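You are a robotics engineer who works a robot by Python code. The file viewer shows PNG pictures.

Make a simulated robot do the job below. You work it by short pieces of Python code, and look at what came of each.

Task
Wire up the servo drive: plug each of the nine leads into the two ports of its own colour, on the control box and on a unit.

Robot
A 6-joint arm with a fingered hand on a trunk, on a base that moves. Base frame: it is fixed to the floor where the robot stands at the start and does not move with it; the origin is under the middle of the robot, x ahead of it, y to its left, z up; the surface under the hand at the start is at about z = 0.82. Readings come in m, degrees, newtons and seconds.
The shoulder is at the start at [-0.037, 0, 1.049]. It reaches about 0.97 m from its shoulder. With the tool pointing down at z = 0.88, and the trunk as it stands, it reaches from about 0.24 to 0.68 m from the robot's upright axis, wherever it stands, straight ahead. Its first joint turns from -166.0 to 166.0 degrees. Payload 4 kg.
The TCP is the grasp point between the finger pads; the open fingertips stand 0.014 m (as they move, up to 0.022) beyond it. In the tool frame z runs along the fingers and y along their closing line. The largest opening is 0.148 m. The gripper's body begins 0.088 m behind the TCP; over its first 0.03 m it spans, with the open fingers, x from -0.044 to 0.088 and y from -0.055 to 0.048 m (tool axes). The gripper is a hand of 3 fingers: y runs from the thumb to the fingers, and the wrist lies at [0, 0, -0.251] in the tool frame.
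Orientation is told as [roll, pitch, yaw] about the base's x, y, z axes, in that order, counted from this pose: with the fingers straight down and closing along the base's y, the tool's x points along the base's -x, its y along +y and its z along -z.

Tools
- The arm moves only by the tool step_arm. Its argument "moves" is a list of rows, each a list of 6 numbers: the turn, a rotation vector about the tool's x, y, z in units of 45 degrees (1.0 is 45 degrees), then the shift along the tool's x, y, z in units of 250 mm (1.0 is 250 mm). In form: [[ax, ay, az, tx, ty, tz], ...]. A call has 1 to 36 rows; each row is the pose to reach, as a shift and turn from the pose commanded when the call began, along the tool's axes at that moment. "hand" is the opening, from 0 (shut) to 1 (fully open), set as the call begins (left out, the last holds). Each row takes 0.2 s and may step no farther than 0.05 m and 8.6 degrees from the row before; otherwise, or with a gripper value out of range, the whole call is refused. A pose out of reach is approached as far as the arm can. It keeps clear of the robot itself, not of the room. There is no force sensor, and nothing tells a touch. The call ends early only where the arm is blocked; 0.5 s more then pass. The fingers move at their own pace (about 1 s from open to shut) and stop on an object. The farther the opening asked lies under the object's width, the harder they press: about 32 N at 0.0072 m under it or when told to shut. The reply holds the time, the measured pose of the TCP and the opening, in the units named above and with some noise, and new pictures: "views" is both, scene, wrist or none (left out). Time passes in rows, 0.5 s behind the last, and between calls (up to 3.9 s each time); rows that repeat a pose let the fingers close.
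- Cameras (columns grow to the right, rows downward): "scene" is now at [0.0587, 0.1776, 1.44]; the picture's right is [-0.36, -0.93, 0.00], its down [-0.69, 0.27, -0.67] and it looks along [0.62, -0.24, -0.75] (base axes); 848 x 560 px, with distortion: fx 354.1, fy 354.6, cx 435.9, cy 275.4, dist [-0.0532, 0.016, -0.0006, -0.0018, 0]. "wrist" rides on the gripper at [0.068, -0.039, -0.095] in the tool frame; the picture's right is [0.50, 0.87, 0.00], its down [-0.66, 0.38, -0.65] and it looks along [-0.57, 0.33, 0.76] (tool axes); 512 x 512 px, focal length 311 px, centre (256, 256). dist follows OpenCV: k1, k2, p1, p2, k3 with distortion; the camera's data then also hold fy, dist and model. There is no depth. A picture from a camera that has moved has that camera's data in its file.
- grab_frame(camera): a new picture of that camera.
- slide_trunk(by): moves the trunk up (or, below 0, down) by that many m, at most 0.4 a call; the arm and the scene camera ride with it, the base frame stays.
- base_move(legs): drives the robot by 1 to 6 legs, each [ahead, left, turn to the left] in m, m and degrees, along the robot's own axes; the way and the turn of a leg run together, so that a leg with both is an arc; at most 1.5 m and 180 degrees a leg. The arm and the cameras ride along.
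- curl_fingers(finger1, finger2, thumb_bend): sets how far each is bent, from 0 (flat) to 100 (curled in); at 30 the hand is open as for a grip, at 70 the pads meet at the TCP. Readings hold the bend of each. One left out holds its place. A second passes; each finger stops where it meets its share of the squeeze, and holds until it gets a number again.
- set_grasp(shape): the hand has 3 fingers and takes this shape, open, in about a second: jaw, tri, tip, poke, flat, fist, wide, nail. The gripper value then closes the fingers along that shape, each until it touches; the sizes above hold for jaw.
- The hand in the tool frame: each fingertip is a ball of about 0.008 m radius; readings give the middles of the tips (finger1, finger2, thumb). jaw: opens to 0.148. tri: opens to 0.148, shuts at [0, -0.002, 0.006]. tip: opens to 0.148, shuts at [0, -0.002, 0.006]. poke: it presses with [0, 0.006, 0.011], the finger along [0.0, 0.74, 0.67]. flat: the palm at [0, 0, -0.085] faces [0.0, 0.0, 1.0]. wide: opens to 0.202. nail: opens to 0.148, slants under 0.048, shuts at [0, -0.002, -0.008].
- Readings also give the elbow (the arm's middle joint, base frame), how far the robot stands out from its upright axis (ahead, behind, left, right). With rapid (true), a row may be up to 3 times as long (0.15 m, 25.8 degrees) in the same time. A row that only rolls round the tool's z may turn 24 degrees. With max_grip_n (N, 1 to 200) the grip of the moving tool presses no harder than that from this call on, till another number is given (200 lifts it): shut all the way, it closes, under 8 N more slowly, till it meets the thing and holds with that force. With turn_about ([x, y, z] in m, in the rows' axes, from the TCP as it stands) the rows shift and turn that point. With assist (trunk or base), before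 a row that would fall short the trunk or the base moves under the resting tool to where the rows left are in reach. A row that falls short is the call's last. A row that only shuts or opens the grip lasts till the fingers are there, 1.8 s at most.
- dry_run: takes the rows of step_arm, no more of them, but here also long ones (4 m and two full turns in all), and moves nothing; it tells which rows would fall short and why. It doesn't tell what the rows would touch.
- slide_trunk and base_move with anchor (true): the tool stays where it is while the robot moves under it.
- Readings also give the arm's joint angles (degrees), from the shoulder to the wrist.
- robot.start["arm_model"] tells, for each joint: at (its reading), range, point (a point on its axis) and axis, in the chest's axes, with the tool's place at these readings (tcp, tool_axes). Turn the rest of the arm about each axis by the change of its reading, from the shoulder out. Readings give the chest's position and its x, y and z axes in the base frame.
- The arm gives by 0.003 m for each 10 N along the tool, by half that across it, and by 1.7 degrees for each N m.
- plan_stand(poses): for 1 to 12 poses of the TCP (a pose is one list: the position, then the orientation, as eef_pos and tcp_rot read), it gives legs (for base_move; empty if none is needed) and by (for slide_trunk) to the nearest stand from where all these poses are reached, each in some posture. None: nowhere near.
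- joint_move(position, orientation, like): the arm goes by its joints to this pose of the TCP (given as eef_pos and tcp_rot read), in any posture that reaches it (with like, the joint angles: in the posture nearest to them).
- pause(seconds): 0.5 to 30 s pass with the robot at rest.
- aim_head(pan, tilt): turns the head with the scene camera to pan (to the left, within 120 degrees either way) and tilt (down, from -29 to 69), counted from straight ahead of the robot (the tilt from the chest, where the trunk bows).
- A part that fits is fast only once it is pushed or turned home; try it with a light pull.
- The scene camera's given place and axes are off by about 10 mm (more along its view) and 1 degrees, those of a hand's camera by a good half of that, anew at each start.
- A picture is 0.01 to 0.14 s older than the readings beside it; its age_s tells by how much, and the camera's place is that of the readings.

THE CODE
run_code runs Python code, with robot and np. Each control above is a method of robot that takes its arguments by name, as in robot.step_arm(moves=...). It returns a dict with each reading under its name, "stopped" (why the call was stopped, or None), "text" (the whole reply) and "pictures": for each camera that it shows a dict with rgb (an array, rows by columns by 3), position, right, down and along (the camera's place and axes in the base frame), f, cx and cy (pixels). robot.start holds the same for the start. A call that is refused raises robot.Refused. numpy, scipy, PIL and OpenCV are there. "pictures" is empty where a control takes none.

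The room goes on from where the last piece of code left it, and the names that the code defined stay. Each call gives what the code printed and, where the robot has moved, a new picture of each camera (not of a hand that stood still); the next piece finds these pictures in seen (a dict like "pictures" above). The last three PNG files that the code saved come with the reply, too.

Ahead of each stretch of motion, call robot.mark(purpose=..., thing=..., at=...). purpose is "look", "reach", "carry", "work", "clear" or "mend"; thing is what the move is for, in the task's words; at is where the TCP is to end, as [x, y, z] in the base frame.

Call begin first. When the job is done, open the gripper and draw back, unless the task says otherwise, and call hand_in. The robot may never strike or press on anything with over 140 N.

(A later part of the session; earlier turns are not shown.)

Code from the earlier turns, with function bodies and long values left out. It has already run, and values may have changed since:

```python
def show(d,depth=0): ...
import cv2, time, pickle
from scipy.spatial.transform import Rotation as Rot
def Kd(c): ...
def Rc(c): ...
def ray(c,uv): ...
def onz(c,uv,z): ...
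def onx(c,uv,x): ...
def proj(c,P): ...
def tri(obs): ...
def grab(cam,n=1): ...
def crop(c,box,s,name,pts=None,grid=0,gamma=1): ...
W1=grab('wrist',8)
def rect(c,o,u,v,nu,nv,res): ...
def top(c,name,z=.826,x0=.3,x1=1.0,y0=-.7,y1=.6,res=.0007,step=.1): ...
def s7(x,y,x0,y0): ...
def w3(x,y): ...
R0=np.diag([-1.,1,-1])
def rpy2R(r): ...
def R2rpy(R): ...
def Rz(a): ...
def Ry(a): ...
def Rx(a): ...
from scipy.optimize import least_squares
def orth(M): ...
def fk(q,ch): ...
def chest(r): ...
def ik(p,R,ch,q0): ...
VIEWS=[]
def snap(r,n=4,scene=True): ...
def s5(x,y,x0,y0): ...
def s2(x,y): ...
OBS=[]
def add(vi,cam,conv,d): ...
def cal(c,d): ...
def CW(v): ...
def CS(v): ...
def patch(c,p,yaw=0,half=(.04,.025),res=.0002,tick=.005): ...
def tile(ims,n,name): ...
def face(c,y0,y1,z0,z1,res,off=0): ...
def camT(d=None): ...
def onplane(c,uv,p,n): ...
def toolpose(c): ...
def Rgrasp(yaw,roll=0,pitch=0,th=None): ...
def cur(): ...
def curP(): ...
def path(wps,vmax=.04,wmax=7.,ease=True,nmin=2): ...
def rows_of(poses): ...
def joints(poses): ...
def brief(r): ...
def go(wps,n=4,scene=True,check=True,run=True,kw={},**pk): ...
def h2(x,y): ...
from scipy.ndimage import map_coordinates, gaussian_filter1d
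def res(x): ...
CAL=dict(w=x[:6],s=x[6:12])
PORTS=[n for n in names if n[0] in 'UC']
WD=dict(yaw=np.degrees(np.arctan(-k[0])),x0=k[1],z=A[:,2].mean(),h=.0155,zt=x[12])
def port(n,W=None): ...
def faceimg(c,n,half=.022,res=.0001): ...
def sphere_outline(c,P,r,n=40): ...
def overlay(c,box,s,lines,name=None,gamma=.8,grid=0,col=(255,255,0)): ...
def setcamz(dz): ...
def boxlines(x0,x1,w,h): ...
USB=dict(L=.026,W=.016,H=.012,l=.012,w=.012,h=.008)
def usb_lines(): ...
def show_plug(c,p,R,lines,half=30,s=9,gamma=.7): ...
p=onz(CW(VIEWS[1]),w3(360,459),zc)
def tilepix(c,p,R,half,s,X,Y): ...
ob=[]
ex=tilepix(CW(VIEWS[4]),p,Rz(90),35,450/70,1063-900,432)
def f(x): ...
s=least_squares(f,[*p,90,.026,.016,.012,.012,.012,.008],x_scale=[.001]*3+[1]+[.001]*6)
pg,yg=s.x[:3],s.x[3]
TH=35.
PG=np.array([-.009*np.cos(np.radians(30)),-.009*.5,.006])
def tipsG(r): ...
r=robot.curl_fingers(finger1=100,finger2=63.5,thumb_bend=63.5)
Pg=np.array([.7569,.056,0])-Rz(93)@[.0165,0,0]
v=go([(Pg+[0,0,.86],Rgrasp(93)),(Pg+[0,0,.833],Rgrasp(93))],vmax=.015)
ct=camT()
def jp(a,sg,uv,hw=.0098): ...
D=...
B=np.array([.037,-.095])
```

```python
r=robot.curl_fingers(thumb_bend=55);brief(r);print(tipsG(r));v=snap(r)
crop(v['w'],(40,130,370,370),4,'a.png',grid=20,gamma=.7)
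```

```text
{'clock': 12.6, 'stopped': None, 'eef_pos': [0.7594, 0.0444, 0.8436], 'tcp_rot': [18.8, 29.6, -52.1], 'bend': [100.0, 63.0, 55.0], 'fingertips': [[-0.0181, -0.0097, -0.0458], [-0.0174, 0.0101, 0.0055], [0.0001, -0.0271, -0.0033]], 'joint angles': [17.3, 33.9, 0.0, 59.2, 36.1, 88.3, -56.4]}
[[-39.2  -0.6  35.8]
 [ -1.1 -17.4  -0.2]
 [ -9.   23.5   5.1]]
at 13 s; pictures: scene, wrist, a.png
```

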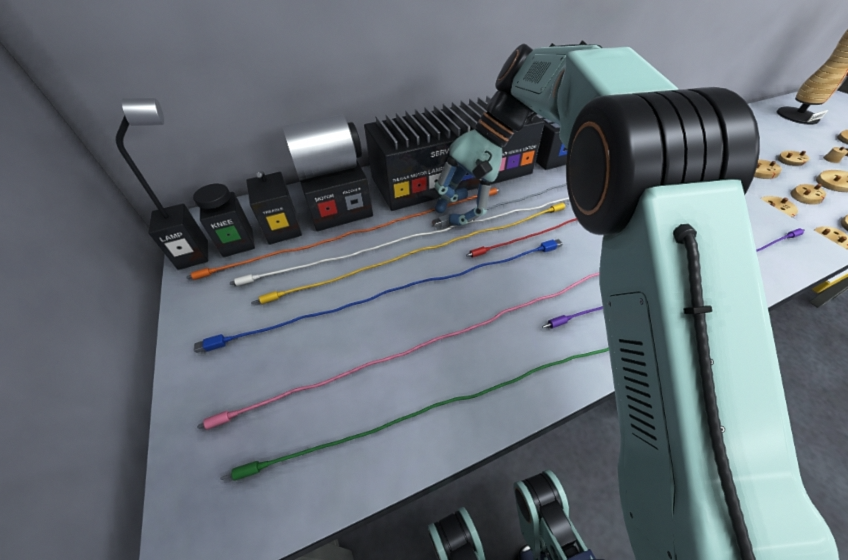

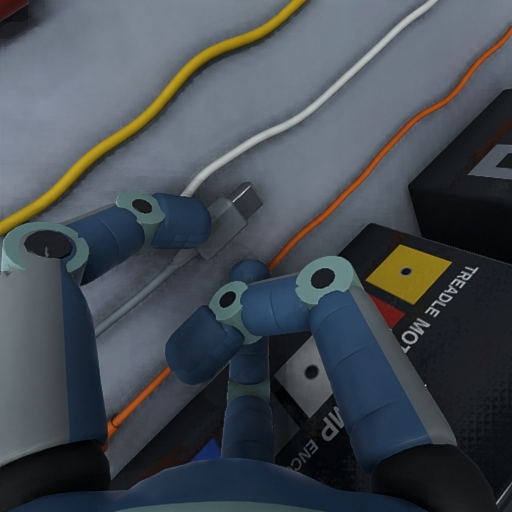

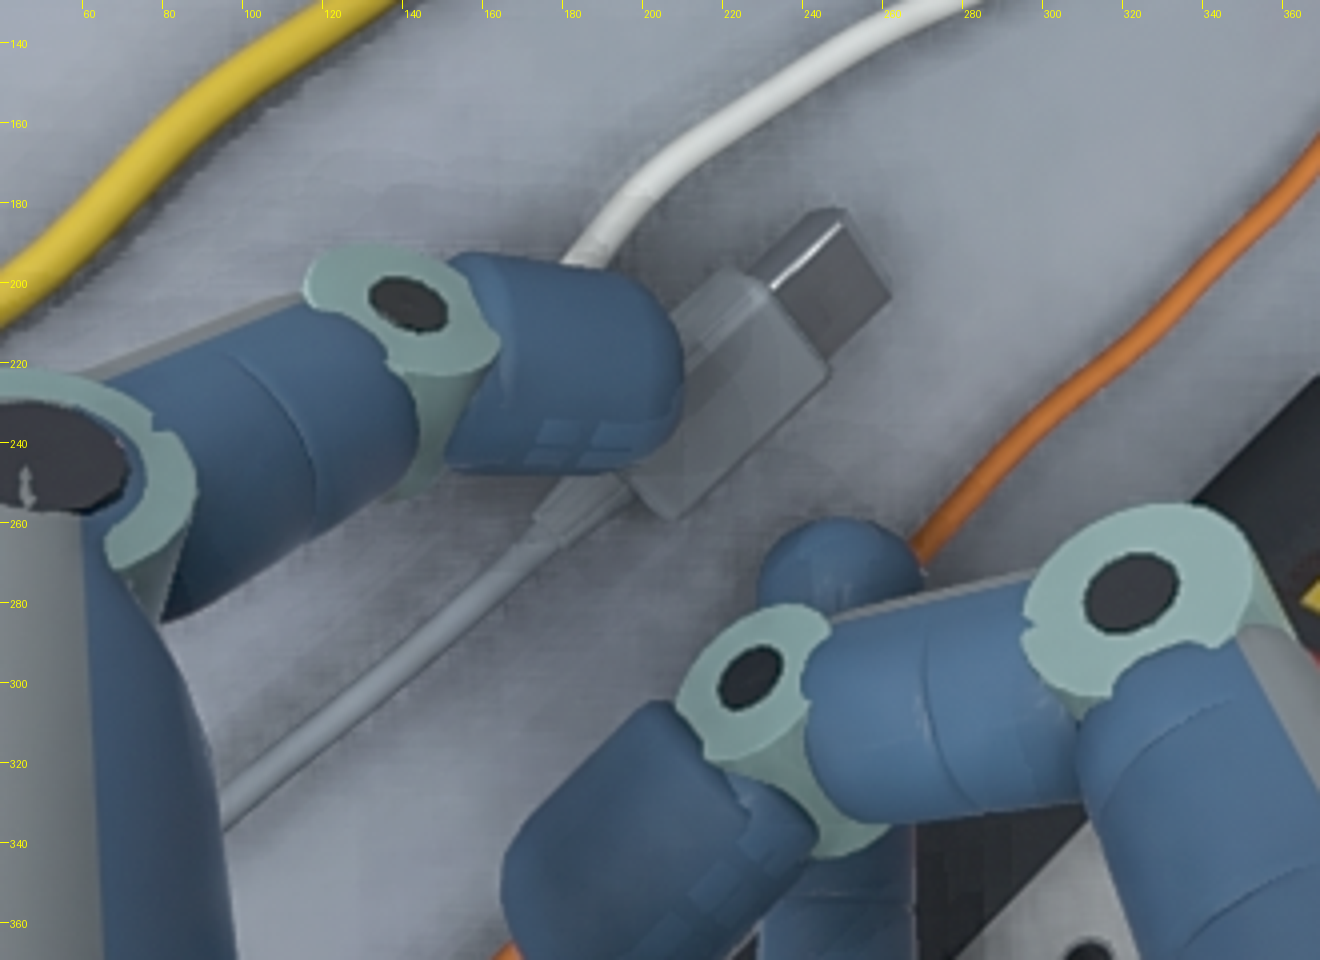

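```python
def darkspot(c,uv,r=9):
    g=c['rgb'].astype(float)[...,1];x0,y0=int(round(uv[0])),int(round(uv[1]))
    th=g[y0,x0]+25
    from scipy.ndimage import label,binary_fill_holes
    R=int(r*2.8);sub=g[max(0,y0-R):y0+R+1,max(0,x0-R):x0+R+1];oy,ox=max(0,y0-R),max(0,x0-R)
    lb,_=label(sub<th+15);m=binary_fill_holes(lb==lb[y0-oy,x0-ox]);yy,xx=np.nonzero(m)
    return np.array([xx.mean()+ox,yy.mean()+oy]),m.sum()
FD=[(2,0,(480,247.5),(464,164)),(2,2,None,(27,161)),(3,0,(420,249.5),(350.6,201)),(3,2,None,(157,215)),(4,2,None,(145.6,205.6)),(5,2,None,(177.7,219.7)),(6,2,None,(141,205)),(4,0,(331.7,273.4),(242.8,274.5)),(5,0,(322.5,278),(227,299))]
FO=[]
for vi,fi,u1,u2 in FD:
    c=VIEWS[vi]['w'];a=darkspot(c,u1) if u1 else (None,0);b=darkspot(c,u2);print(vi,fi,a,b);FO.append((vi,fi,a[0],b[0]))
v=VIEWS[6];p,R=toolpose(v['w'])
crop(v['s'],(420,165,500,235),14,'a.png',grid=10,gamma=.8,pts=proj(CS(v),p+np.array(v['r']['fingertips'])@R.T))
def fit_f(x,ret=False):
    c=dict(W1);c['position']=x[:3];R=Rc(camT());c['right'],c['down'],c['along']=R.T
    l1,l2,l3,hw1,hw2,Rb,zb=x[3:10];r=[]
    for k,(vi,fi,u1,u2) in enumerate(FO):
        a,sg=(30,-1) if fi==0 else(-90,1);e=Rz(a)@[1,0,0];n=Rz(a)@[0,sg,0];an=x[10+3*k:13+3*k]
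        d=[-np.sin(t)*e+np.cos(t)*np.array([0,0,1]) for t in an]
        p1=Rb*e+[0,0,zb]+l1*d[0];p2=p1+l2*d[1];t=p2+l3*d[2];T=np.array(VIEWS[vi]['r']['fingertips'][fi])
        if u1 is not None: r+=list((proj(c,p1+n*hw1)-u1)/.5)
        r+=list((proj(c,p2+n*hw2)-u2)/.5);r+=[((t-T)@e)/.0005,(t-T)[2]/.0005]
    r+=[(hw1-.011)/.001,(hw2-.01)/.001,(l1-.056)/.003,(Rb-.037)/.002,(l2-.031)/.002]
    return np.array(r)
x0=np.r_[camT()['position'],.056,.0313,.023,.0105,.0098,.037,-.095,np.radians([-29,-19,-18,-26,-23,-20,-18,18,39,-18,33,19,-18,25,28,-12,34,58,-19,29,56,4,63,102,7,78,122])]
s=least_squares(fit_f,x0,x_scale=[.001]*10+[.02]*27,loss='soft_l1');print(s.x[:10]);print(np.sqrt(np.diag(np.linalg.pinv(s.jac.T@s.jac)))[:10]);print(np.degrees(s.x[10:]).reshape(-1,3).round(0));print(s.fun.round(1))
```

```text
2 0 (array([479.9837, 247.7929]), np.int64(734)) (array([464.3576, 164.3576]), np.int64(288))
2 2 (None, 0) (array([ 27.4721, 161.5377]), np.int64(305))
3 0 (array([420.3937, 249.6007]), np.int64(541)) (array([350.6995, 201.8415]), np.int64(183))
3 2 (None, 0) (array([158.4417, 215.4854]), np.int64(206))
4 2 (None, 0) (array([145.9855, 206.1643]), np.int64(207))
5 2 (None, 0) (array([177.8579, 219.541 ]), np.int64(183))
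6 2 (None, 0) (array([141.783 , 205.6132]), np.int64(212))
4 0 (array([331.4681, 274.1037]), np.int64(376)) (array([242.9333, 275.297 ]), np.int64(165))
5 0 (array([322.1882, 277.9328]), np.int64(372)) (array([226.9485, 298.9536]), np.int64(194))
[ 0.0775 -0.0413 -0.1024  0.0537  0.0337  0.0227  0.0105  0.01    0.0389 -0.0932]
[0.0011 0.0006 0.0013 0.0031 0.0008 0.0005 0.0009 0.0008 0.0011 0.0032]
[[-33. -19.  -8.]
 [-35. -16.  -6.]
 [-20.  19.  44.]
 [-22.  33.  27.]
 [-23.  26.  35.]
 [-14.  33.  62.]
 [-25.  26.  61.]
 [  5.  64. 102.]
 [  8.  79. 123.]]
[ 0.  -0.4  0.1  0.1  0.1  1.   0.1 -0.2 -0.  -0.4 -0.1  1.2  0.4  0.6 -0.   0.   0.3 -0.4  0.5 -2.  -0.2  0.2 -0.3  0.4  0.2 -0.1  0.5 -0.2 -0.3  0.1 -1.4
  0.5 -0.  -0.8 -1.2 -0.2  1.7  0.2 -0.1  0.2  0.4 -0.  -0.5 -0.3 -0.5  0.  -0.8  1.   1.3]
at 13 s; pictures: a.png
```

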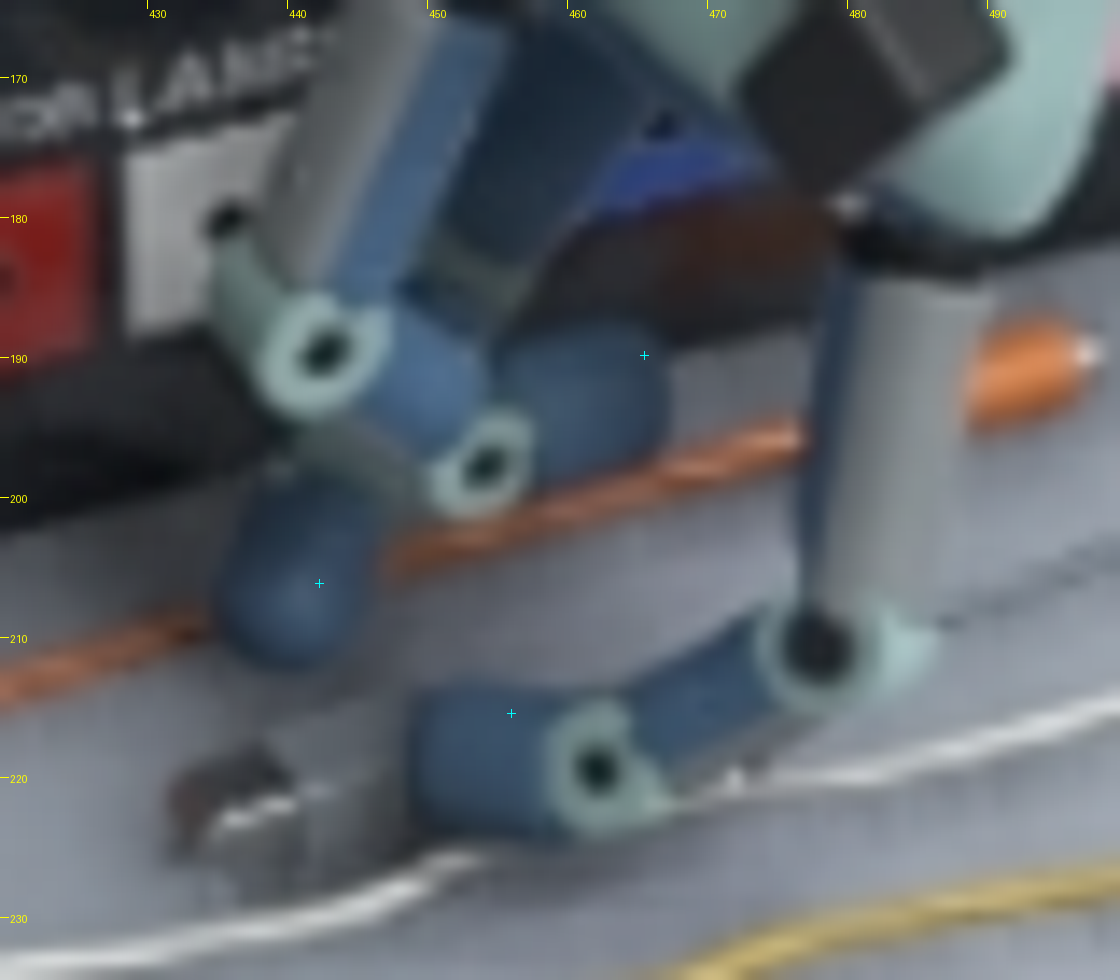

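```python
def pj(p,R,f,c0,P):
    Q=(P-p)@R;return Q[...,:2]/Q[...,2:]*f+c0
EDG=[(1,0),(-1,0),(0,1),(0,-1)]
def port_edges(c,n,W=None,rng=.0016,shift=(0,0)):
    W=W or WD;T=Rz(W['yaw'])@[0,1,0];Z=np.array([0,0,1.]);C=port(n,W)+T*shift[0]+Z*shift[1];h=W['h'];R=Rc(c);p=np.array(c['position'])
    q=(C-p)@R
    if q[2]<.03 or q[2]>.55: return []
    if abs((C-p)@(Rz(W['yaw'])@[1,0,0]))/np.linalg.norm(C-p)<.2: return []
    img=c['rgb'].astype(float);out=[];col=n[1:]
    def samp(P):
        u=pj(p,R,c['f'],256.,P);ok=((u>2)&(u<509)).all(-1)
        return np.stack([map_coordinates(img[...,k],[u[...,1],u[...,0]],order=1,mode='nearest') for k in range(3)],-1),ok,u
    for ei,(a,b) in enumerate(EDG):
        N=a*T+b*Z;A=b*T+a*Z
        ts=np.linspace(-.0125,.0125,21)
        u0=pj(p,R,c['f'],256.,np.array([C+N*h,C+N*(h+.001),C+N*h+A*.001]));tv=(u0[2]-u0[0]);tv/=np.linalg.norm(tv);d=u0[1]-u0[0];ppm=abs(d[0]*tv[1]-d[1]*tv[0])
        if ppm<.55: continue
        m=max(.001,1.6e-3/ppm);rr=max(rng,1.2e-3/ppm);ds=np.arange(-rr-m,rr+m+1e-9,.00005)
        S,ok,u=samp(C+N*h+ts[:,None,None]*A+ds[None,:,None]*N)
        k=int(m/.00005);pts=[]
        for i in range(len(ts)):
            if not ok[i].all(): continue
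            I=S[i,0];
            if not iscol(I,col): continue
            ch=np.argmax(I) if col not in('grey','white') else 1
            y=S[i,:,ch];j0=np.nonzero(y<(y[0]+y.min())/2)[0]
            if len(j0)==0 or j0[0]<k*.6 or j0[0]>len(ds)-k*.6: continue
            j=j0[0];O=S[i,min(j+k,len(ds)-1)];I=S[i,max(0,j-k)]
            if O.max()>58 or np.ptp(O)>22 or I[ch]-O[ch]<22 or not iscol(I,col): continue
            th=(I[ch]+O[ch])/2;j=np.nonzero(y<th)[0][0]
            if j==0: continue
            pts.append((ts[i],ds[j-1]+(y[j-1]-th)/(y[j-1]-y[j])*.00005))
        if len(pts)<6: continue
        pts=np.array(pts);md=np.median(pts[:,1]);pts=pts[abs(pts[:,1]-md)<max(.0005,.7e-3/ppm)]
        if len(pts)<6: continue
        for hf in np.array_split(pts,2):
            t,dd=hf.mean(0);out.append((n,ei,pj(p,R,c['f'],256.,C+N*(h+dd)+A*t),dd,len(hf)))
    return out
def iscol(I,col):
    r,g,b=I+1e-6
    return dict(yellow=r>70 and g>.68*r and g<1.02*r and b<.5*g,red=r>55 and g<.5*r and b<.55*r,orange=r>70 and .3*r<g<.68*r and b<.45*r,green=g>40 and r<.72*g and b<.8*g,
      blue=b>60 and r<.4*b and g<.58*b,purple=b>50 and g<.6*b and r>1.15*g,pink=r>85 and g<.78*r and b>1.05*g,white=min(r,g,b)>85 and np.ptp(I)<.17*g,grey=g>50 and r>.8*b and b>=g*.98 and g<1.14*r and g>.97*r)[col]
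EOBS={}
def detect(vi,rng=.0016,shift=(0,0)):
    c=CW(VIEWS[vi]);EOBS[vi]=[e for n in PORTS for e in port_edges(c,n,rng=rng,shift=shift)]
    from collections import Counter
    return dict(Counter(e[0] for e in EOBS[vi])),[round(1000*np.mean([e[3] for e in EOBS[vi] if e[1]==k] or [np.nan]),2) for k in range(4)]
for vi in range(1,7): print(vi,detect(vi))
FS=[(6,0,(442.5,189.6),(454.1,197.8)),(6,2,(477.9,211.0),(462.1,219.3))]
s8=lambda X,Y:np.array([X/8+419.5,Y/8+89.5])
FS+=[(3,0,s8(124,562),s8(84,712)),(3,2,s8(503,797),s8(364,855)),(4,0,s8(205,613),s8(275,717)),(4,2,s8(505,797),s8(374,880)),(2,2,s5(428,567,380,60),s5(469,681,380,60))]
FK={(vi,fi):k for k,(vi,fi,_,_) in enumerate(FO)};FK[6,0]=FK[5,0]
xf=s.x[3:].copy()
SOBS=[o for o in OBS if o[2][0] in'UC']
def unpack(x):
    W=dict(yaw=np.degrees(x[12]),x0=x[13],z=x[14],h=x[15],s=dict(zip(PORTS,x[16:34])),zt=WD['zt']);return x[:6],x[6:12],W
def edge_res(c,E,W):
    if not E: return np.zeros(0)
    T=Rz(W['yaw'])@[0,1,0];Z=np.array([0,0,1.]);ab=np.array([EDG[e[1]] for e in E]);N=ab[:,:1]*T+ab[:,1:]*Z;A=ab[:,1:]*T+ab[:,:1]*Z
    C=np.array([W['x0'],0,W['z']])+np.array([W['s'][e[0]] for e in E])[:,None]*T+N*W['h'];R=Rc(c)
    a=pj(c['position'],R,c['f'],256.,C-A*.01);b=pj(c['position'],R,c['f'],256.,C+A*.01);t=(b-a)/np.linalg.norm(b-a,axis=1)[:,None];d=np.array([e[2] for e in E])-a
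    return t[:,0]*d[:,1]-t[:,1]*d[:,0]
def resall(x):
    cw,cs,W=unpack(x);f=x[34:34+len(xf)];pv=x[34+len(xf):].reshape(-1,6);r=[]
    cws=[cal(VIEWS[i]['w'],cw+pv[i]) for i in range(7)];css=[cal(VIEWS[i]['s'],cs) for i in range(7)]
    for vi,E in EOBS.items(): r.append(edge_res(cws[vi],E,W)/.3)
    for o in SOBS: r.append((proj((cws if o[1]=='w' else css)[o[0]],port(o[2],W))-o[3])/.4)
    ct=camT(cw);r.append(fit_f(np.r_[ct['position'],f])*.6)
    l1,l2,l3,hw1,hw2,Rb,zb=f[:7]
    for vi,fi,u1,u2 in FS:
        k=FK[vi,fi];a,sg=(30,-1) if fi==0 else(-90,1);e=Rz(a)@[1,0,0];n=Rz(a)@[0,sg,0];d=[-np.sin(t)*e+np.cos(t)*np.array([0,0,1]) for t in f[7+3*k:10+3*k]]
        p1=Rb*e+[0,0,zb]+l1*d[0];p2=p1+l2*d[1];p,R=toolpose(VIEWS[vi]['w'])
        r.append((proj(css[vi],p+np.array([p1+n*hw1,p2+n*hw2])@R.T)-[u1,u2]).ravel()/.6)
    r+=[cw[:3]/.006,cw[3:]/.01,cs[:3]/.02,cs[3:]/.017,pv[:,:3].ravel()/.0004,pv[:,3:].ravel()/.001]
    return np.concatenate(r)
x0=np.r_[CAL['w'],CAL['s'],np.radians(WD['yaw']),WD['x0'],WD['z'],WD['h'],[WD['s'][n] for n in PORTS],xf,np.zeros(42)]
t=time.time();s=least_squares(resall,x0,loss='soft_l1',x_scale=.002,max_nfev=25);print(time.time()-t,np.sqrt(np.mean(s.fun**2)))
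sd=np.sqrt(np.diag(np.linalg.pinv(s.jac.T@s.jac)));print(s.x[:16],sd[:16],s.x[34:41],s.x[-42:].reshape(-1,6)*1000,sep='\n')
print(camT(s.x[:6])['position'])
```

```text
1 ({'Cgrey': 2, 'Cred': 4, 'Cwhite': 4, 'Cyellow': 4, 'Ugrey': 4, 'Ured': 4}, [np.float64(0.27), np.float64(-0.96), np.float64(nan), np.float64(nan)])
2 ({'Cred': 6, 'Cyellow': 8, 'Ugreen': 4, 'Ugrey': 8, 'Ured': 8, 'Uwhite': 2, 'Uyellow': 6}, [np.float64(-0.18), np.float64(-0.39), np.float64(0.21), np.float64(-0.8)])
3 ({'Cblue': 8, 'Cgreen': 8, 'Cgrey': 4, 'Cpink': 4, 'Cred': 8, 'Cwhite': 6, 'Cyellow': 2, 'Ugrey': 8, 'Ured': 6}, [np.float64(-1.81), np.float64(1.01), np.float64(-0.99), np.float64(0.33)])
4 ({'Cblue': 8, 'Cgreen': 8, 'Cgrey': 4, 'Cpink': 4, 'Cred': 2, 'Cyellow': 8, 'Ugrey': 8, 'Ured': 6}, [np.float64(-1.86), np.float64(1.16), np.float64(-0.88), np.float64(0.21)])
5 ({'Cblue': 2, 'Cred': 4, 'Cwhite': 2, 'Cyellow': 8, 'Ugrey': 4}, [np.float64(-1.11), np.float64(0.19), np.float64(-0.79), np.float64(0.07)])
6 ({'Cblue': 2, 'Cred': 4, 'Cwhite': 2, 'Cyellow': 8, 'Ugrey': 4}, [np.float64(-1.12), np.float64(0.19), np.float64(-0.6), np.float64(-0.11)])
67.35133838653564 0.44445318678164075
[ 0.0031 -0.0014 -0.0122 -0.0066  0.0009 -0.0078  0.0073  0.0046  0.0236 -0.0058  0.0004 -0.0066  0.0478  0.8221  0.8673  0.0146]
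[0.0003 0.0005 0.0011 0.0012 0.0012 0.0019 0.0011 0.001  0.0014 0.0012 0.0013 0.0016 0.0025 0.0008 0.001  0.    ]
[ 0.052   0.034   0.0223  0.0096  0.0088  0.0389 -0.0918]
[[ 0.0474  0.1374 -0.0842 -0.4271  0.0656 -0.7325]
 [-0.091  -0.0315 -0.7005  0.1414 -0.5117  0.0055]
 [-0.0395 -0.163   0.0934  0.6273 -0.1638 -0.4309]
 [ 0.1147  0.1894 -0.1076 -0.1359  0.3197 -0.2895]
 [ 0.1796  0.0548 -0.0189 -0.2684  0.0689 -0.3099]
 [ 0.0278  0.0228  0.0673  0.021   0.1464  1.1331]
 [-0.0289 -0.036   0.2166  0.0389  0.0421  1.1334]]
[ 0.0769 -0.0408 -0.103 ]
at 13 s; pictures: none, as the robot has not moved
```

```python
XB=s.x.copy();cw,cs,W=unpack(XB);CAL=dict(w=cw.copy(),s=cs.copy());WD=W;WD['zt']=.822;xf=XB[34:34+len(xf)]
P,R=curP()
robot.mark(purpose='mend',thing='grey lead, left plug',at=[float(x) for x in P+[0,0,.025]])
v=go([(P+[0,0,.016],R)],vmax=.012,ease=False,kw=dict(hand=.13),scene=False)
r=robot.curl_fingers(finger1=100,finger2=60);brief(r);print(tipsG(r));v=snap(r)
crop(v['w'],(40,130,370,370),4,'a.png',grid=20,gamma=.7)
```

```text
2 rows; q min [ 17.  34.  57.  36.  90. -56.] max [ 17.  34.  58.  36.  90. -55.] err 0.0
{'clock': 13.6, 'stopped': None, 'eef_pos': [0.758, 0.0448, 0.8604], 'tcp_rot': [18.8, 29.4, -52.0], 'bend': [71.0, 71.0, 46.0], 'fingertips': [[0.008, 0.0045, 0.0016], [-0.0059, 0.0034, 0.0009], [0.0004, -0.0597, 0.0087]], 'joint angles': [17.5, 33.1, 0.0, 58.0, 36.1, 90.0, -55.5]}
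miss mm [-1.85  0.23 -2.  ] deg [ 0.1   0.04 -0.05]
{'clock': 16.0, 'stopped': None, 'eef_pos': [0.758, 0.0449, 0.8602], 'tcp_rot': [18.8, 29.5, -52.1], 'bend': [94.0, 60.0, 36.0], 'fingertips': [[-0.0193, -0.011, -0.0339], [-0.0227, 0.0133, 0.0059], [0.0003, -0.0181, 0.0058]], 'joint angles': [17.5, 33.2, 0.0, 58.0, 36.1, 90.0, -55.5]}
[[-33.7  -0.1  25.1]
 [ -3.3 -22.9  -2.2]
 [  0.1  15.8   0.3]]
at 16 s; pictures: scene, wrist, a.png
```

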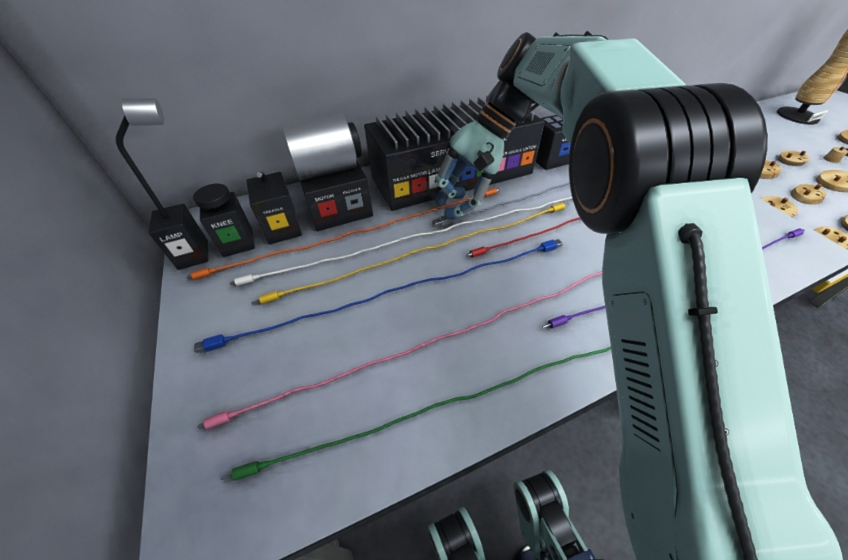

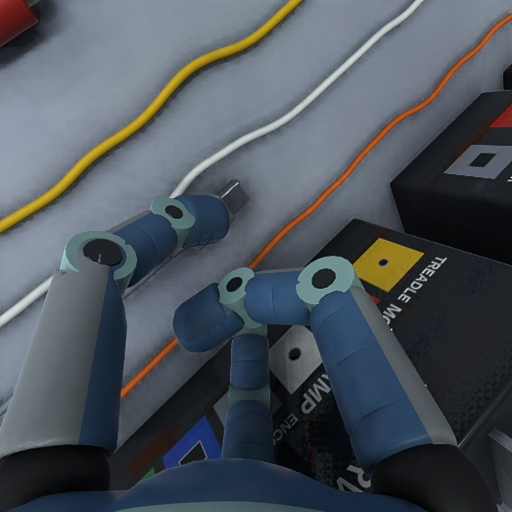

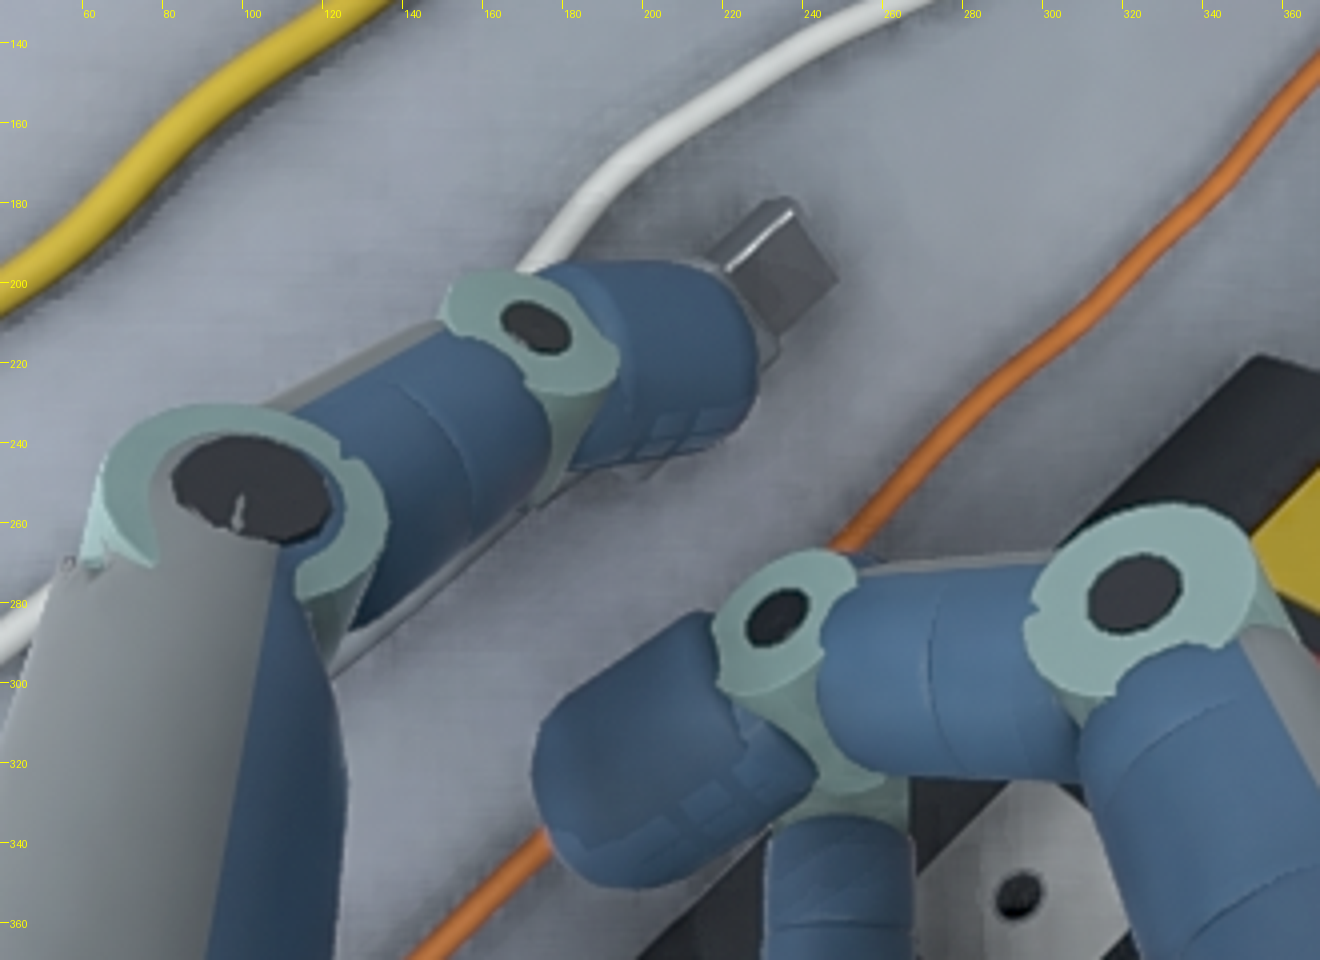

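```python
def s4(X,Y,x0=40,y0=130): return np.array([X/4+x0-.5,Y/4+y0-.5])
def usb_pts(D,sd=1):
    L,W,H,l,w,h=[D[k] for k in'LWHlwh'];e=.0004
    return dict(BnR=(-L,W/2-e,H/2-e),BnF=(0,W/2-e,H/2-e),BfR=(-L+e,-W/2+e,H/2-e),BfF=(-e,-W/2+e,H/2-e),SnF=(l-.0005,w/2-.0003,h/2-.0003),SnR=(0.0005,w/2-.0003,h/2-.0003),SfF=(l,-w/2,h/2),bnR=(-L,W/2-e,-H/2+e),bnF=(0,W/2-e,-H/2+e))
obA=[(vi,k,u) for vi,(c,k,u) in zip([1]*9+[2]*6+[4]*5,ob)]
obB=[(6,k,s4(*u)) for k,u in dict(SnR=(773,289),SnF=(838,223),SfF=(891,296),BfF=(830,372),BfR=(675,521)).items()]+[(8,k,s4(*u)) for k,u in dict(SnR=(727,271),SnF=(791,210),SfF=(839,280)).items()]
def f(x):
    D=dict(zip('LWHlwh',x[7:]));M=usb_pts(D);r=[]
    for O,p,y in[(obA,x[[0,1,6]],x[2]),(obB,x[[3,4,6]],x[5])]:
        for vi,k,u in O: r+=list(proj(CW(VIEWS[vi]),p+Rz(y)@M[k])-u)
    return r+[(D['h']-.008)/.0005,(D['H']-.011)/.001]
s=least_squares(f,[.753,.056,93,.751,.057,93,.827,.024,.015,.011,.012,.012,.008],x_scale=[.001,.001,1]*2+[.001]*7);print(s.x,np.round(s.fun,1))
USB.update(zip('LWHlwh',s.x[7:]));pg,yg=s.x[[3,4,6]],s.x[5]
tile([show_plug(CW(VIEWS[i]),pg,Rz(yg),usb_lines(),half=45,s=8) for i in(6,8)],2,'a.png')
top(CW(VIEWS[6]),'b.png',z=.824,x0=.69,x1=.83,y0=-.06,y1=.14,res=.0002,step=.02)
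print(curP()[0])
```

```text
[ 0.7515  0.0538 93.8557  0.748   0.0541 94.7503  0.8284  0.025   0.0143  0.0109  0.0117  0.0114  0.0079] [-0.9 -0.6  0.2 -0.3 -0.3  0.1 -0.9 -0.2 -1.  -0.7 -0.3 -0.6 -0.7 -0.3 -0.8 -0.4 -0.   0.   0.5 -0.4 -0.5 -0.5  0.2 -0.1 -0.1 -0.6  0.8 -0.1  0.3 -0.7  0.5
 -0.2  0.1  0.   0.8 -0.5  0.9  0.6  0.8 -0.  -0.8 -1.   0.1 -0.6  0.5 -1.2 -0.3 -0.4  0.2 -0.9 -0.2  1.5 -0.4  2.   0.7  0.7 -0.1 -0.1]
[0.758  0.0414 0.8488]
at 16 s; pictures: a.png, b.png
```

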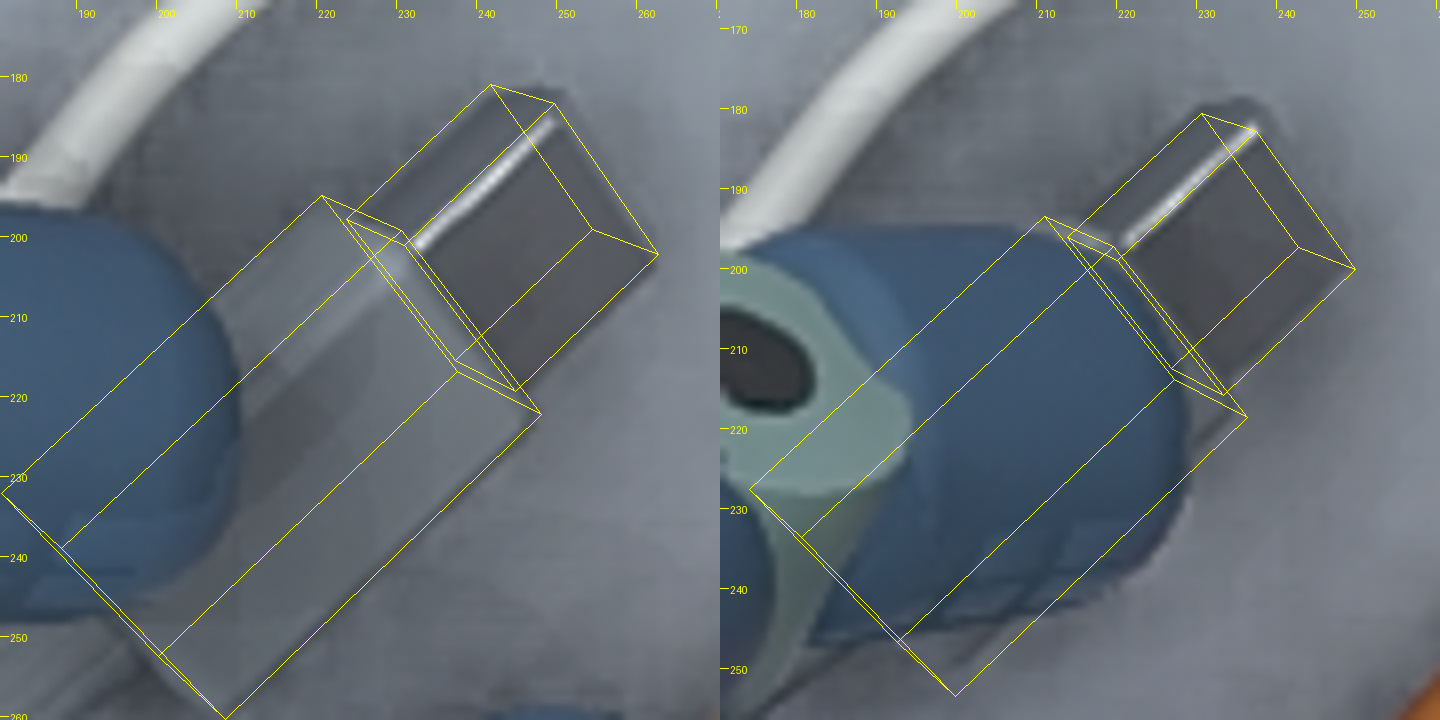

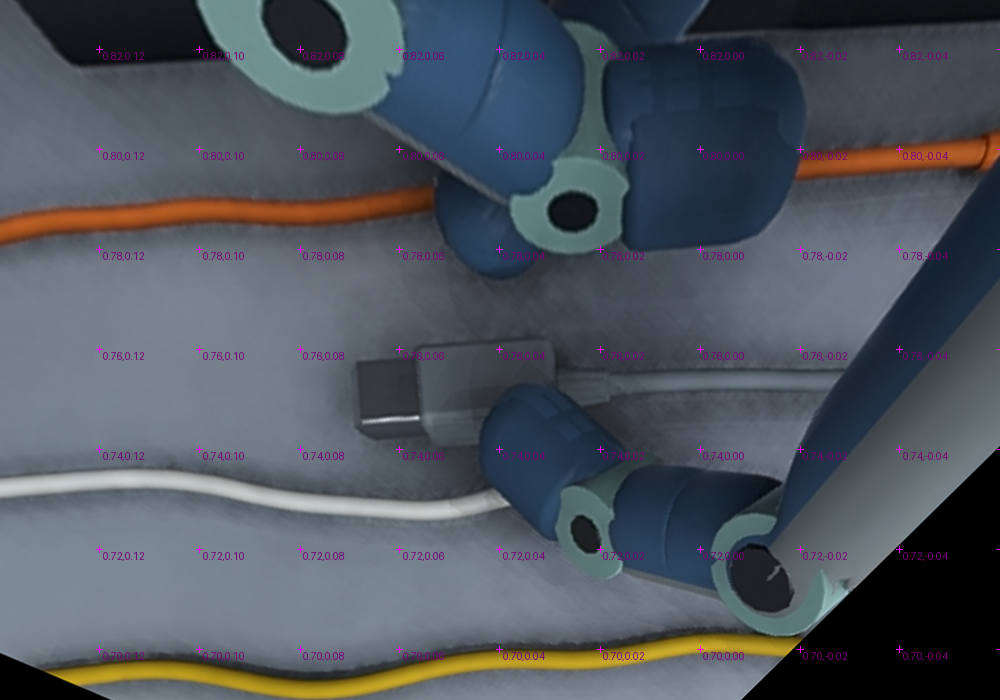

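```python
WD['zt']=.823
Pg=np.array([.748,.0541,0])-Rz(94.5)@[.017,0,0]
robot.mark(purpose='reach',thing='grey lead, left plug',at=[float(Pg[0]),float(Pg[1]),.84])
v=go([(Pg+[-.0015,0,.843],Rgrasp(94)),(Pg+[-.0015,0,.836],Rgrasp(94)),(Pg+[.002,0,.8305],Rgrasp(94))],vmax=.008)
print(tipsG(v['r']),curP()[0])
crop(v['w'],(130,130,370,370),5,'a.png',grid=20,gamma=.7)
```

```text
6 rows; q min [ 17.  32.  59.  36.  88. -59.] max [ 18.  33.  62.  36.  90. -56.] err 0.0
{'clock': 17.5, 'stopped': None, 'eef_pos': [0.7493, 0.0399, 0.8424], 'tcp_rot': [19.4, 29.8, -50.8], 'bend': [100.0, 60.0, 35.0], 'fingertips': [[-0.0177, -0.0094, -0.0459], [-0.0227, 0.0133, 0.0059], [0.0003, -0.0181, 0.0058]], 'joint angles': [18.1, 33.0, 0.0, 61.4, 36.4, 88.2, -58.9]}
miss mm [-0.61 -0.59  0.78] deg [ 0.02  0.03 -0.02]
[[-38.8  -0.7  36.2]
 [ -3.3 -22.9  -2.2]
 [  0.1  15.8   0.3]] [0.7507 0.0366 0.8313]
at 18 s; pictures: scene, wrist, a.png
```

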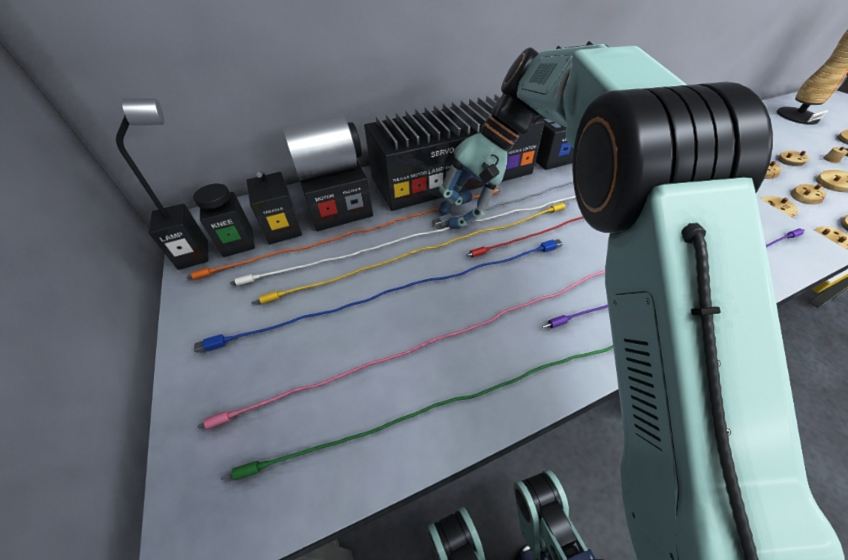

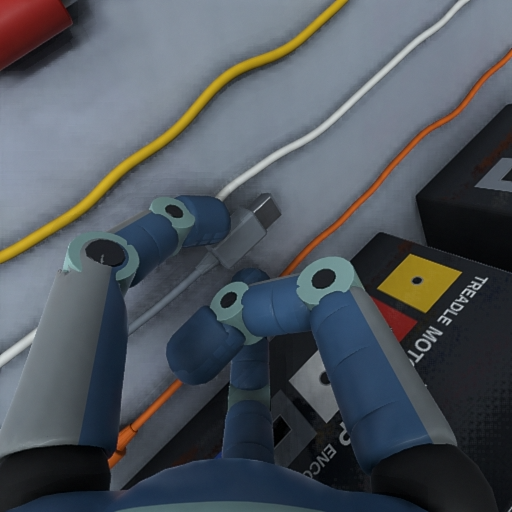

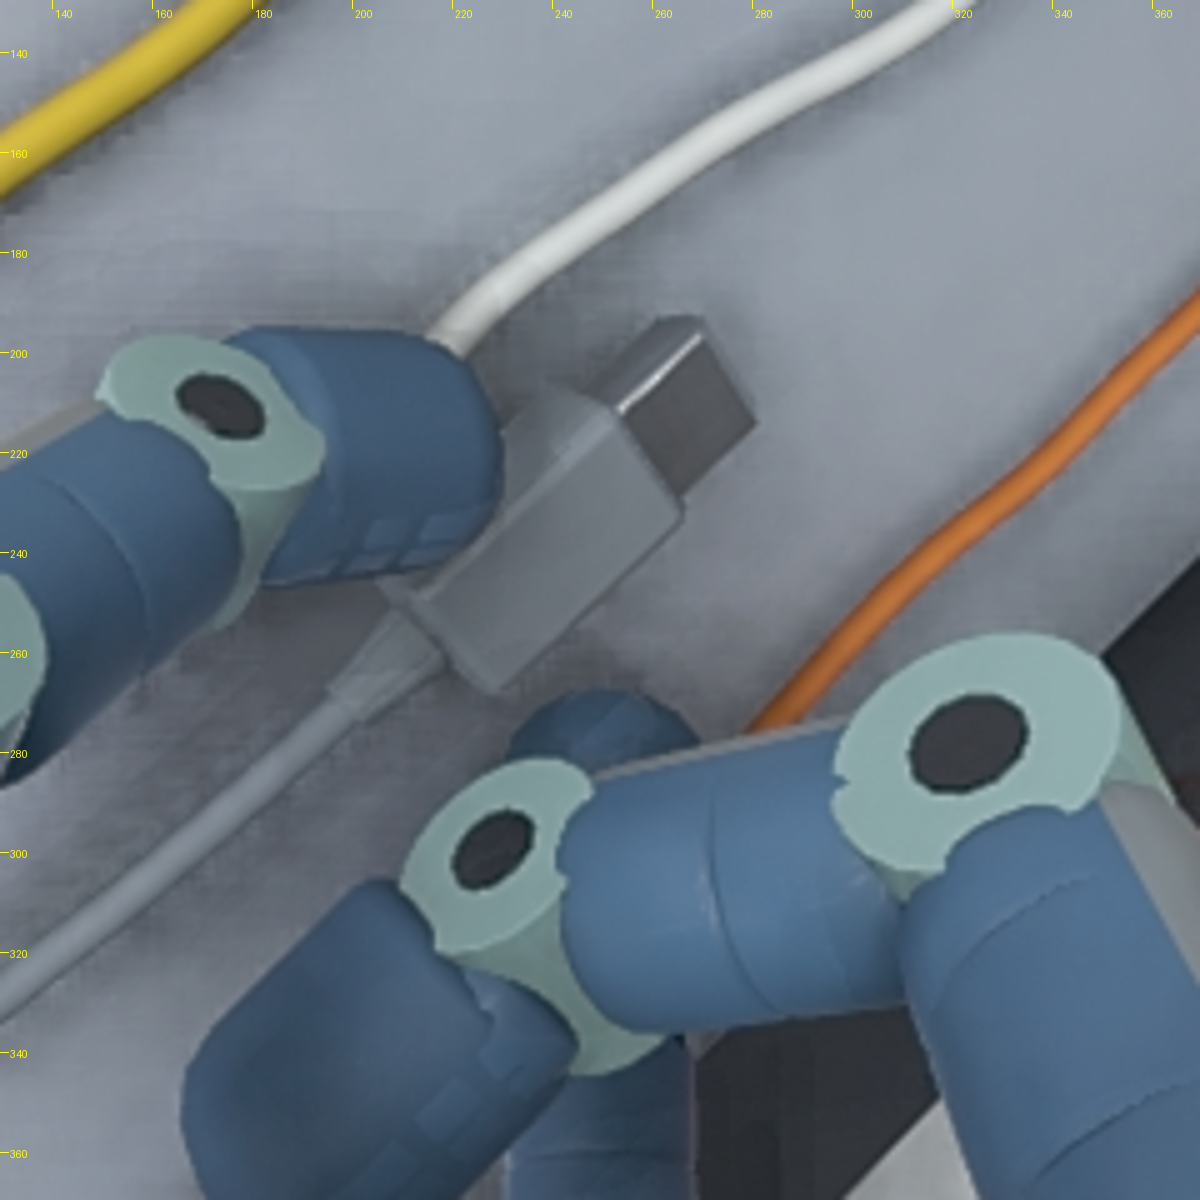

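```python
def fit_usb(vi,pts,p0,R0_,free='xyY',prior=None):
    c=CW(VIEWS[vi]);M=usb_pts(USB)
    sg=np.array([1 if 'x' in free else 1e-5,1 if 'y' in free else 1e-5,1 if 'z' in free else 1e-5,1 if 'R' in free else 1e-4,1 if 'P' in free else 1e-4,1 if 'Y' in free else 1e-4]) if prior is None else np.array(prior)
    def pose(x): return p0+R0_@x[:3],R0_@Rot.from_rotvec(x[3:]).as_matrix()
    def f(x):
        p,R=pose(x);return np.r_[np.concatenate([proj(c,p+R@M[k])-u for k,u in pts.items()])/.5,x/sg]
    s=least_squares(f,np.zeros(6),x_scale=[.001]*3+[.02]*3);print('res',s.fun[:-6].round(1),'d mm/deg',(s.x[:3]*1000).round(2),np.degrees(s.x[3:]).round(1))
    return pose(s.x)
def c5(d,x0=130,y0=130,s=5): return {k:np.array([u[0]/s+x0-.5,u[1]/s+y0-.5]) for k,u in d.items()}
def inG(p,R,vi=-1):
    tp,tR=toolpose(VIEWS[vi]['w']);G=tR@(Ry(-TH)@R0@Rz(150)).T;P=tp+tR@PG
    return G.T@(p-P),G.T@R
pts=c5(dict(SnR=(619,410),SnF=(699,336),SfF=(756,423),BfF=(684,514),BfR=(495,695)))
for fr in('xyY','xyzY'):
    p,R=fit_usb(-1,pts,pg,Rz(yg),fr);print(p,inG(p,R)[0],Rot.from_matrix(inG(p,R)[1]).as_euler('xyz',degrees=True))
for vi in (8,9): print(detect(vi))
v=VIEWS[-1];tp,tR=toolpose(v['w']);ct=camT()
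overlay(v['w'],(170,170,300,300),8,[sphere_outline(ct,np.array(P),.008) for P in v['r']['fingertips'][1:]],'a.png')
crop(CS(v),(420,165,500,235),12,'b.png',grid=10,gamma=.8,pts=proj(CS(v),tp+np.array(v['r']['fingertips'])@tR.T))
```

```text
res [-1.   0.9  0.4 -0.5  1.8 -1.  -0.9  1.  -0.2 -0.3] d mm/deg [-0.25  0.4  -0.  ] [ 0.   0.  -0.5]
[0.7476 0.0538 0.8284] [ 0.0174  0.0019 -0.0029] [-0.0242  0.0221  0.2257]
res [-0.9  1.   0.3 -0.1  1.5 -0.9 -1.   0.9  0.2 -0.8] d mm/deg [-0.05 -0.04 -0.73] [ 0.   0.  -0.5]
[0.7481 0.054  0.8276] [ 0.0176  0.0015 -0.0037] [-0.0242  0.0221  0.2357]
({'Cblue': 4, 'Cgrey': 2, 'Cwhite': 2, 'Cyellow': 8, 'Ugrey': 6, 'Ured': 2}, [np.float64(1.05), np.float64(-1.14), np.float64(-1.25), np.float64(1.46)])
({'Cred': 4, 'Cwhite': 4, 'Cyellow': 8, 'Ugrey': 4}, [np.float64(0.17), np.float64(-0.23), np.float64(-1.24), np.float64(1.28)])
at 18 s; pictures: a.png, b.png
```

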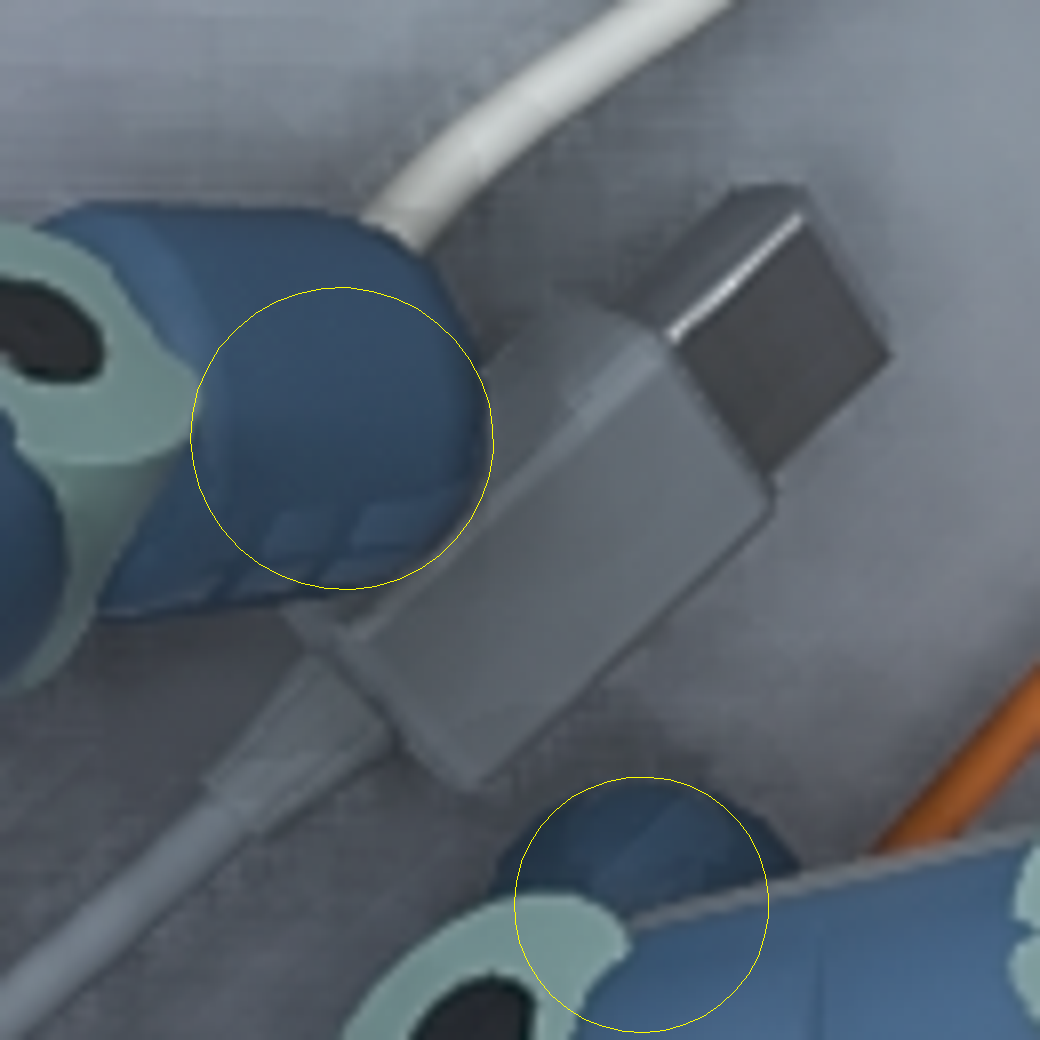

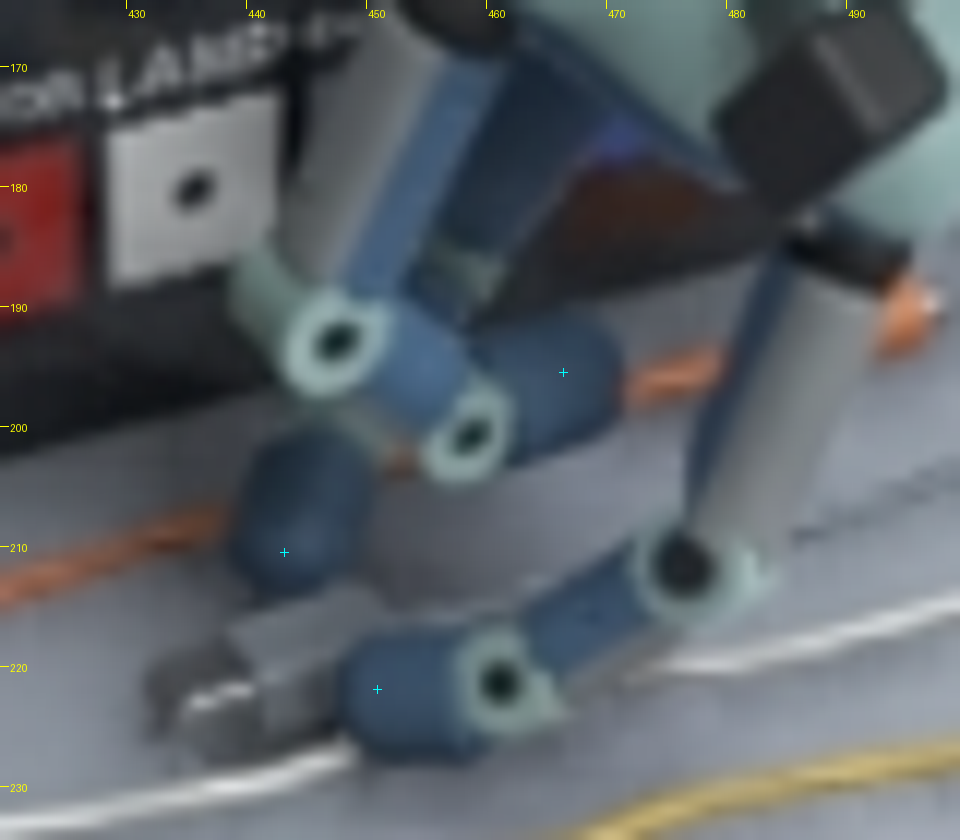

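```python
P,R=curP()
v=go([(P+[0,0,-.0025],R)],scene=False)
print(tipsG(v['r']),curP()[0],detect(len(VIEWS)-1,rng=.003))
crop(v['w'],(130,130,370,370),5,'a.png',grid=20,gamma=.7)
```

```text
2 rows; q min [ 18.  33.  62.  36.  88. -59.] max [ 18.  33.  62.  36.  88. -59.] err 0.0
{'clock': 18.5, 'stopped': None, 'eef_pos': [0.7509, 0.0407, 0.84], 'tcp_rot': [19.3, 29.9, -50.9], 'bend': [100.0, 61.0, 35.0], 'fingertips': [[-0.0177, -0.0094, -0.0459], [-0.0212, 0.013, 0.0058], [-0.0002, -0.0176, 0.0062]], 'joint angles': [18.1, 33.2, 0.0, 61.3, 36.3, 88.1, -58.8]}
miss mm [-0.36 -0.85  2.02] deg [-0.05 -0.03  0.03]
[[-38.8  -0.7  36.2]
 [ -2.5 -21.9  -1.5]
 [  0.1  15.1  -0.1]] [0.7504 0.0357 0.8308] ({'Cred': 4, 'Cwhite': 4, 'Cyellow': 8, 'Ugrey': 4}, [np.float64(-0.2), np.float64(0.13), np.float64(-1.39), np.float64(1.59)])
at 18 s; pictures: scene, wrist, a.png
```

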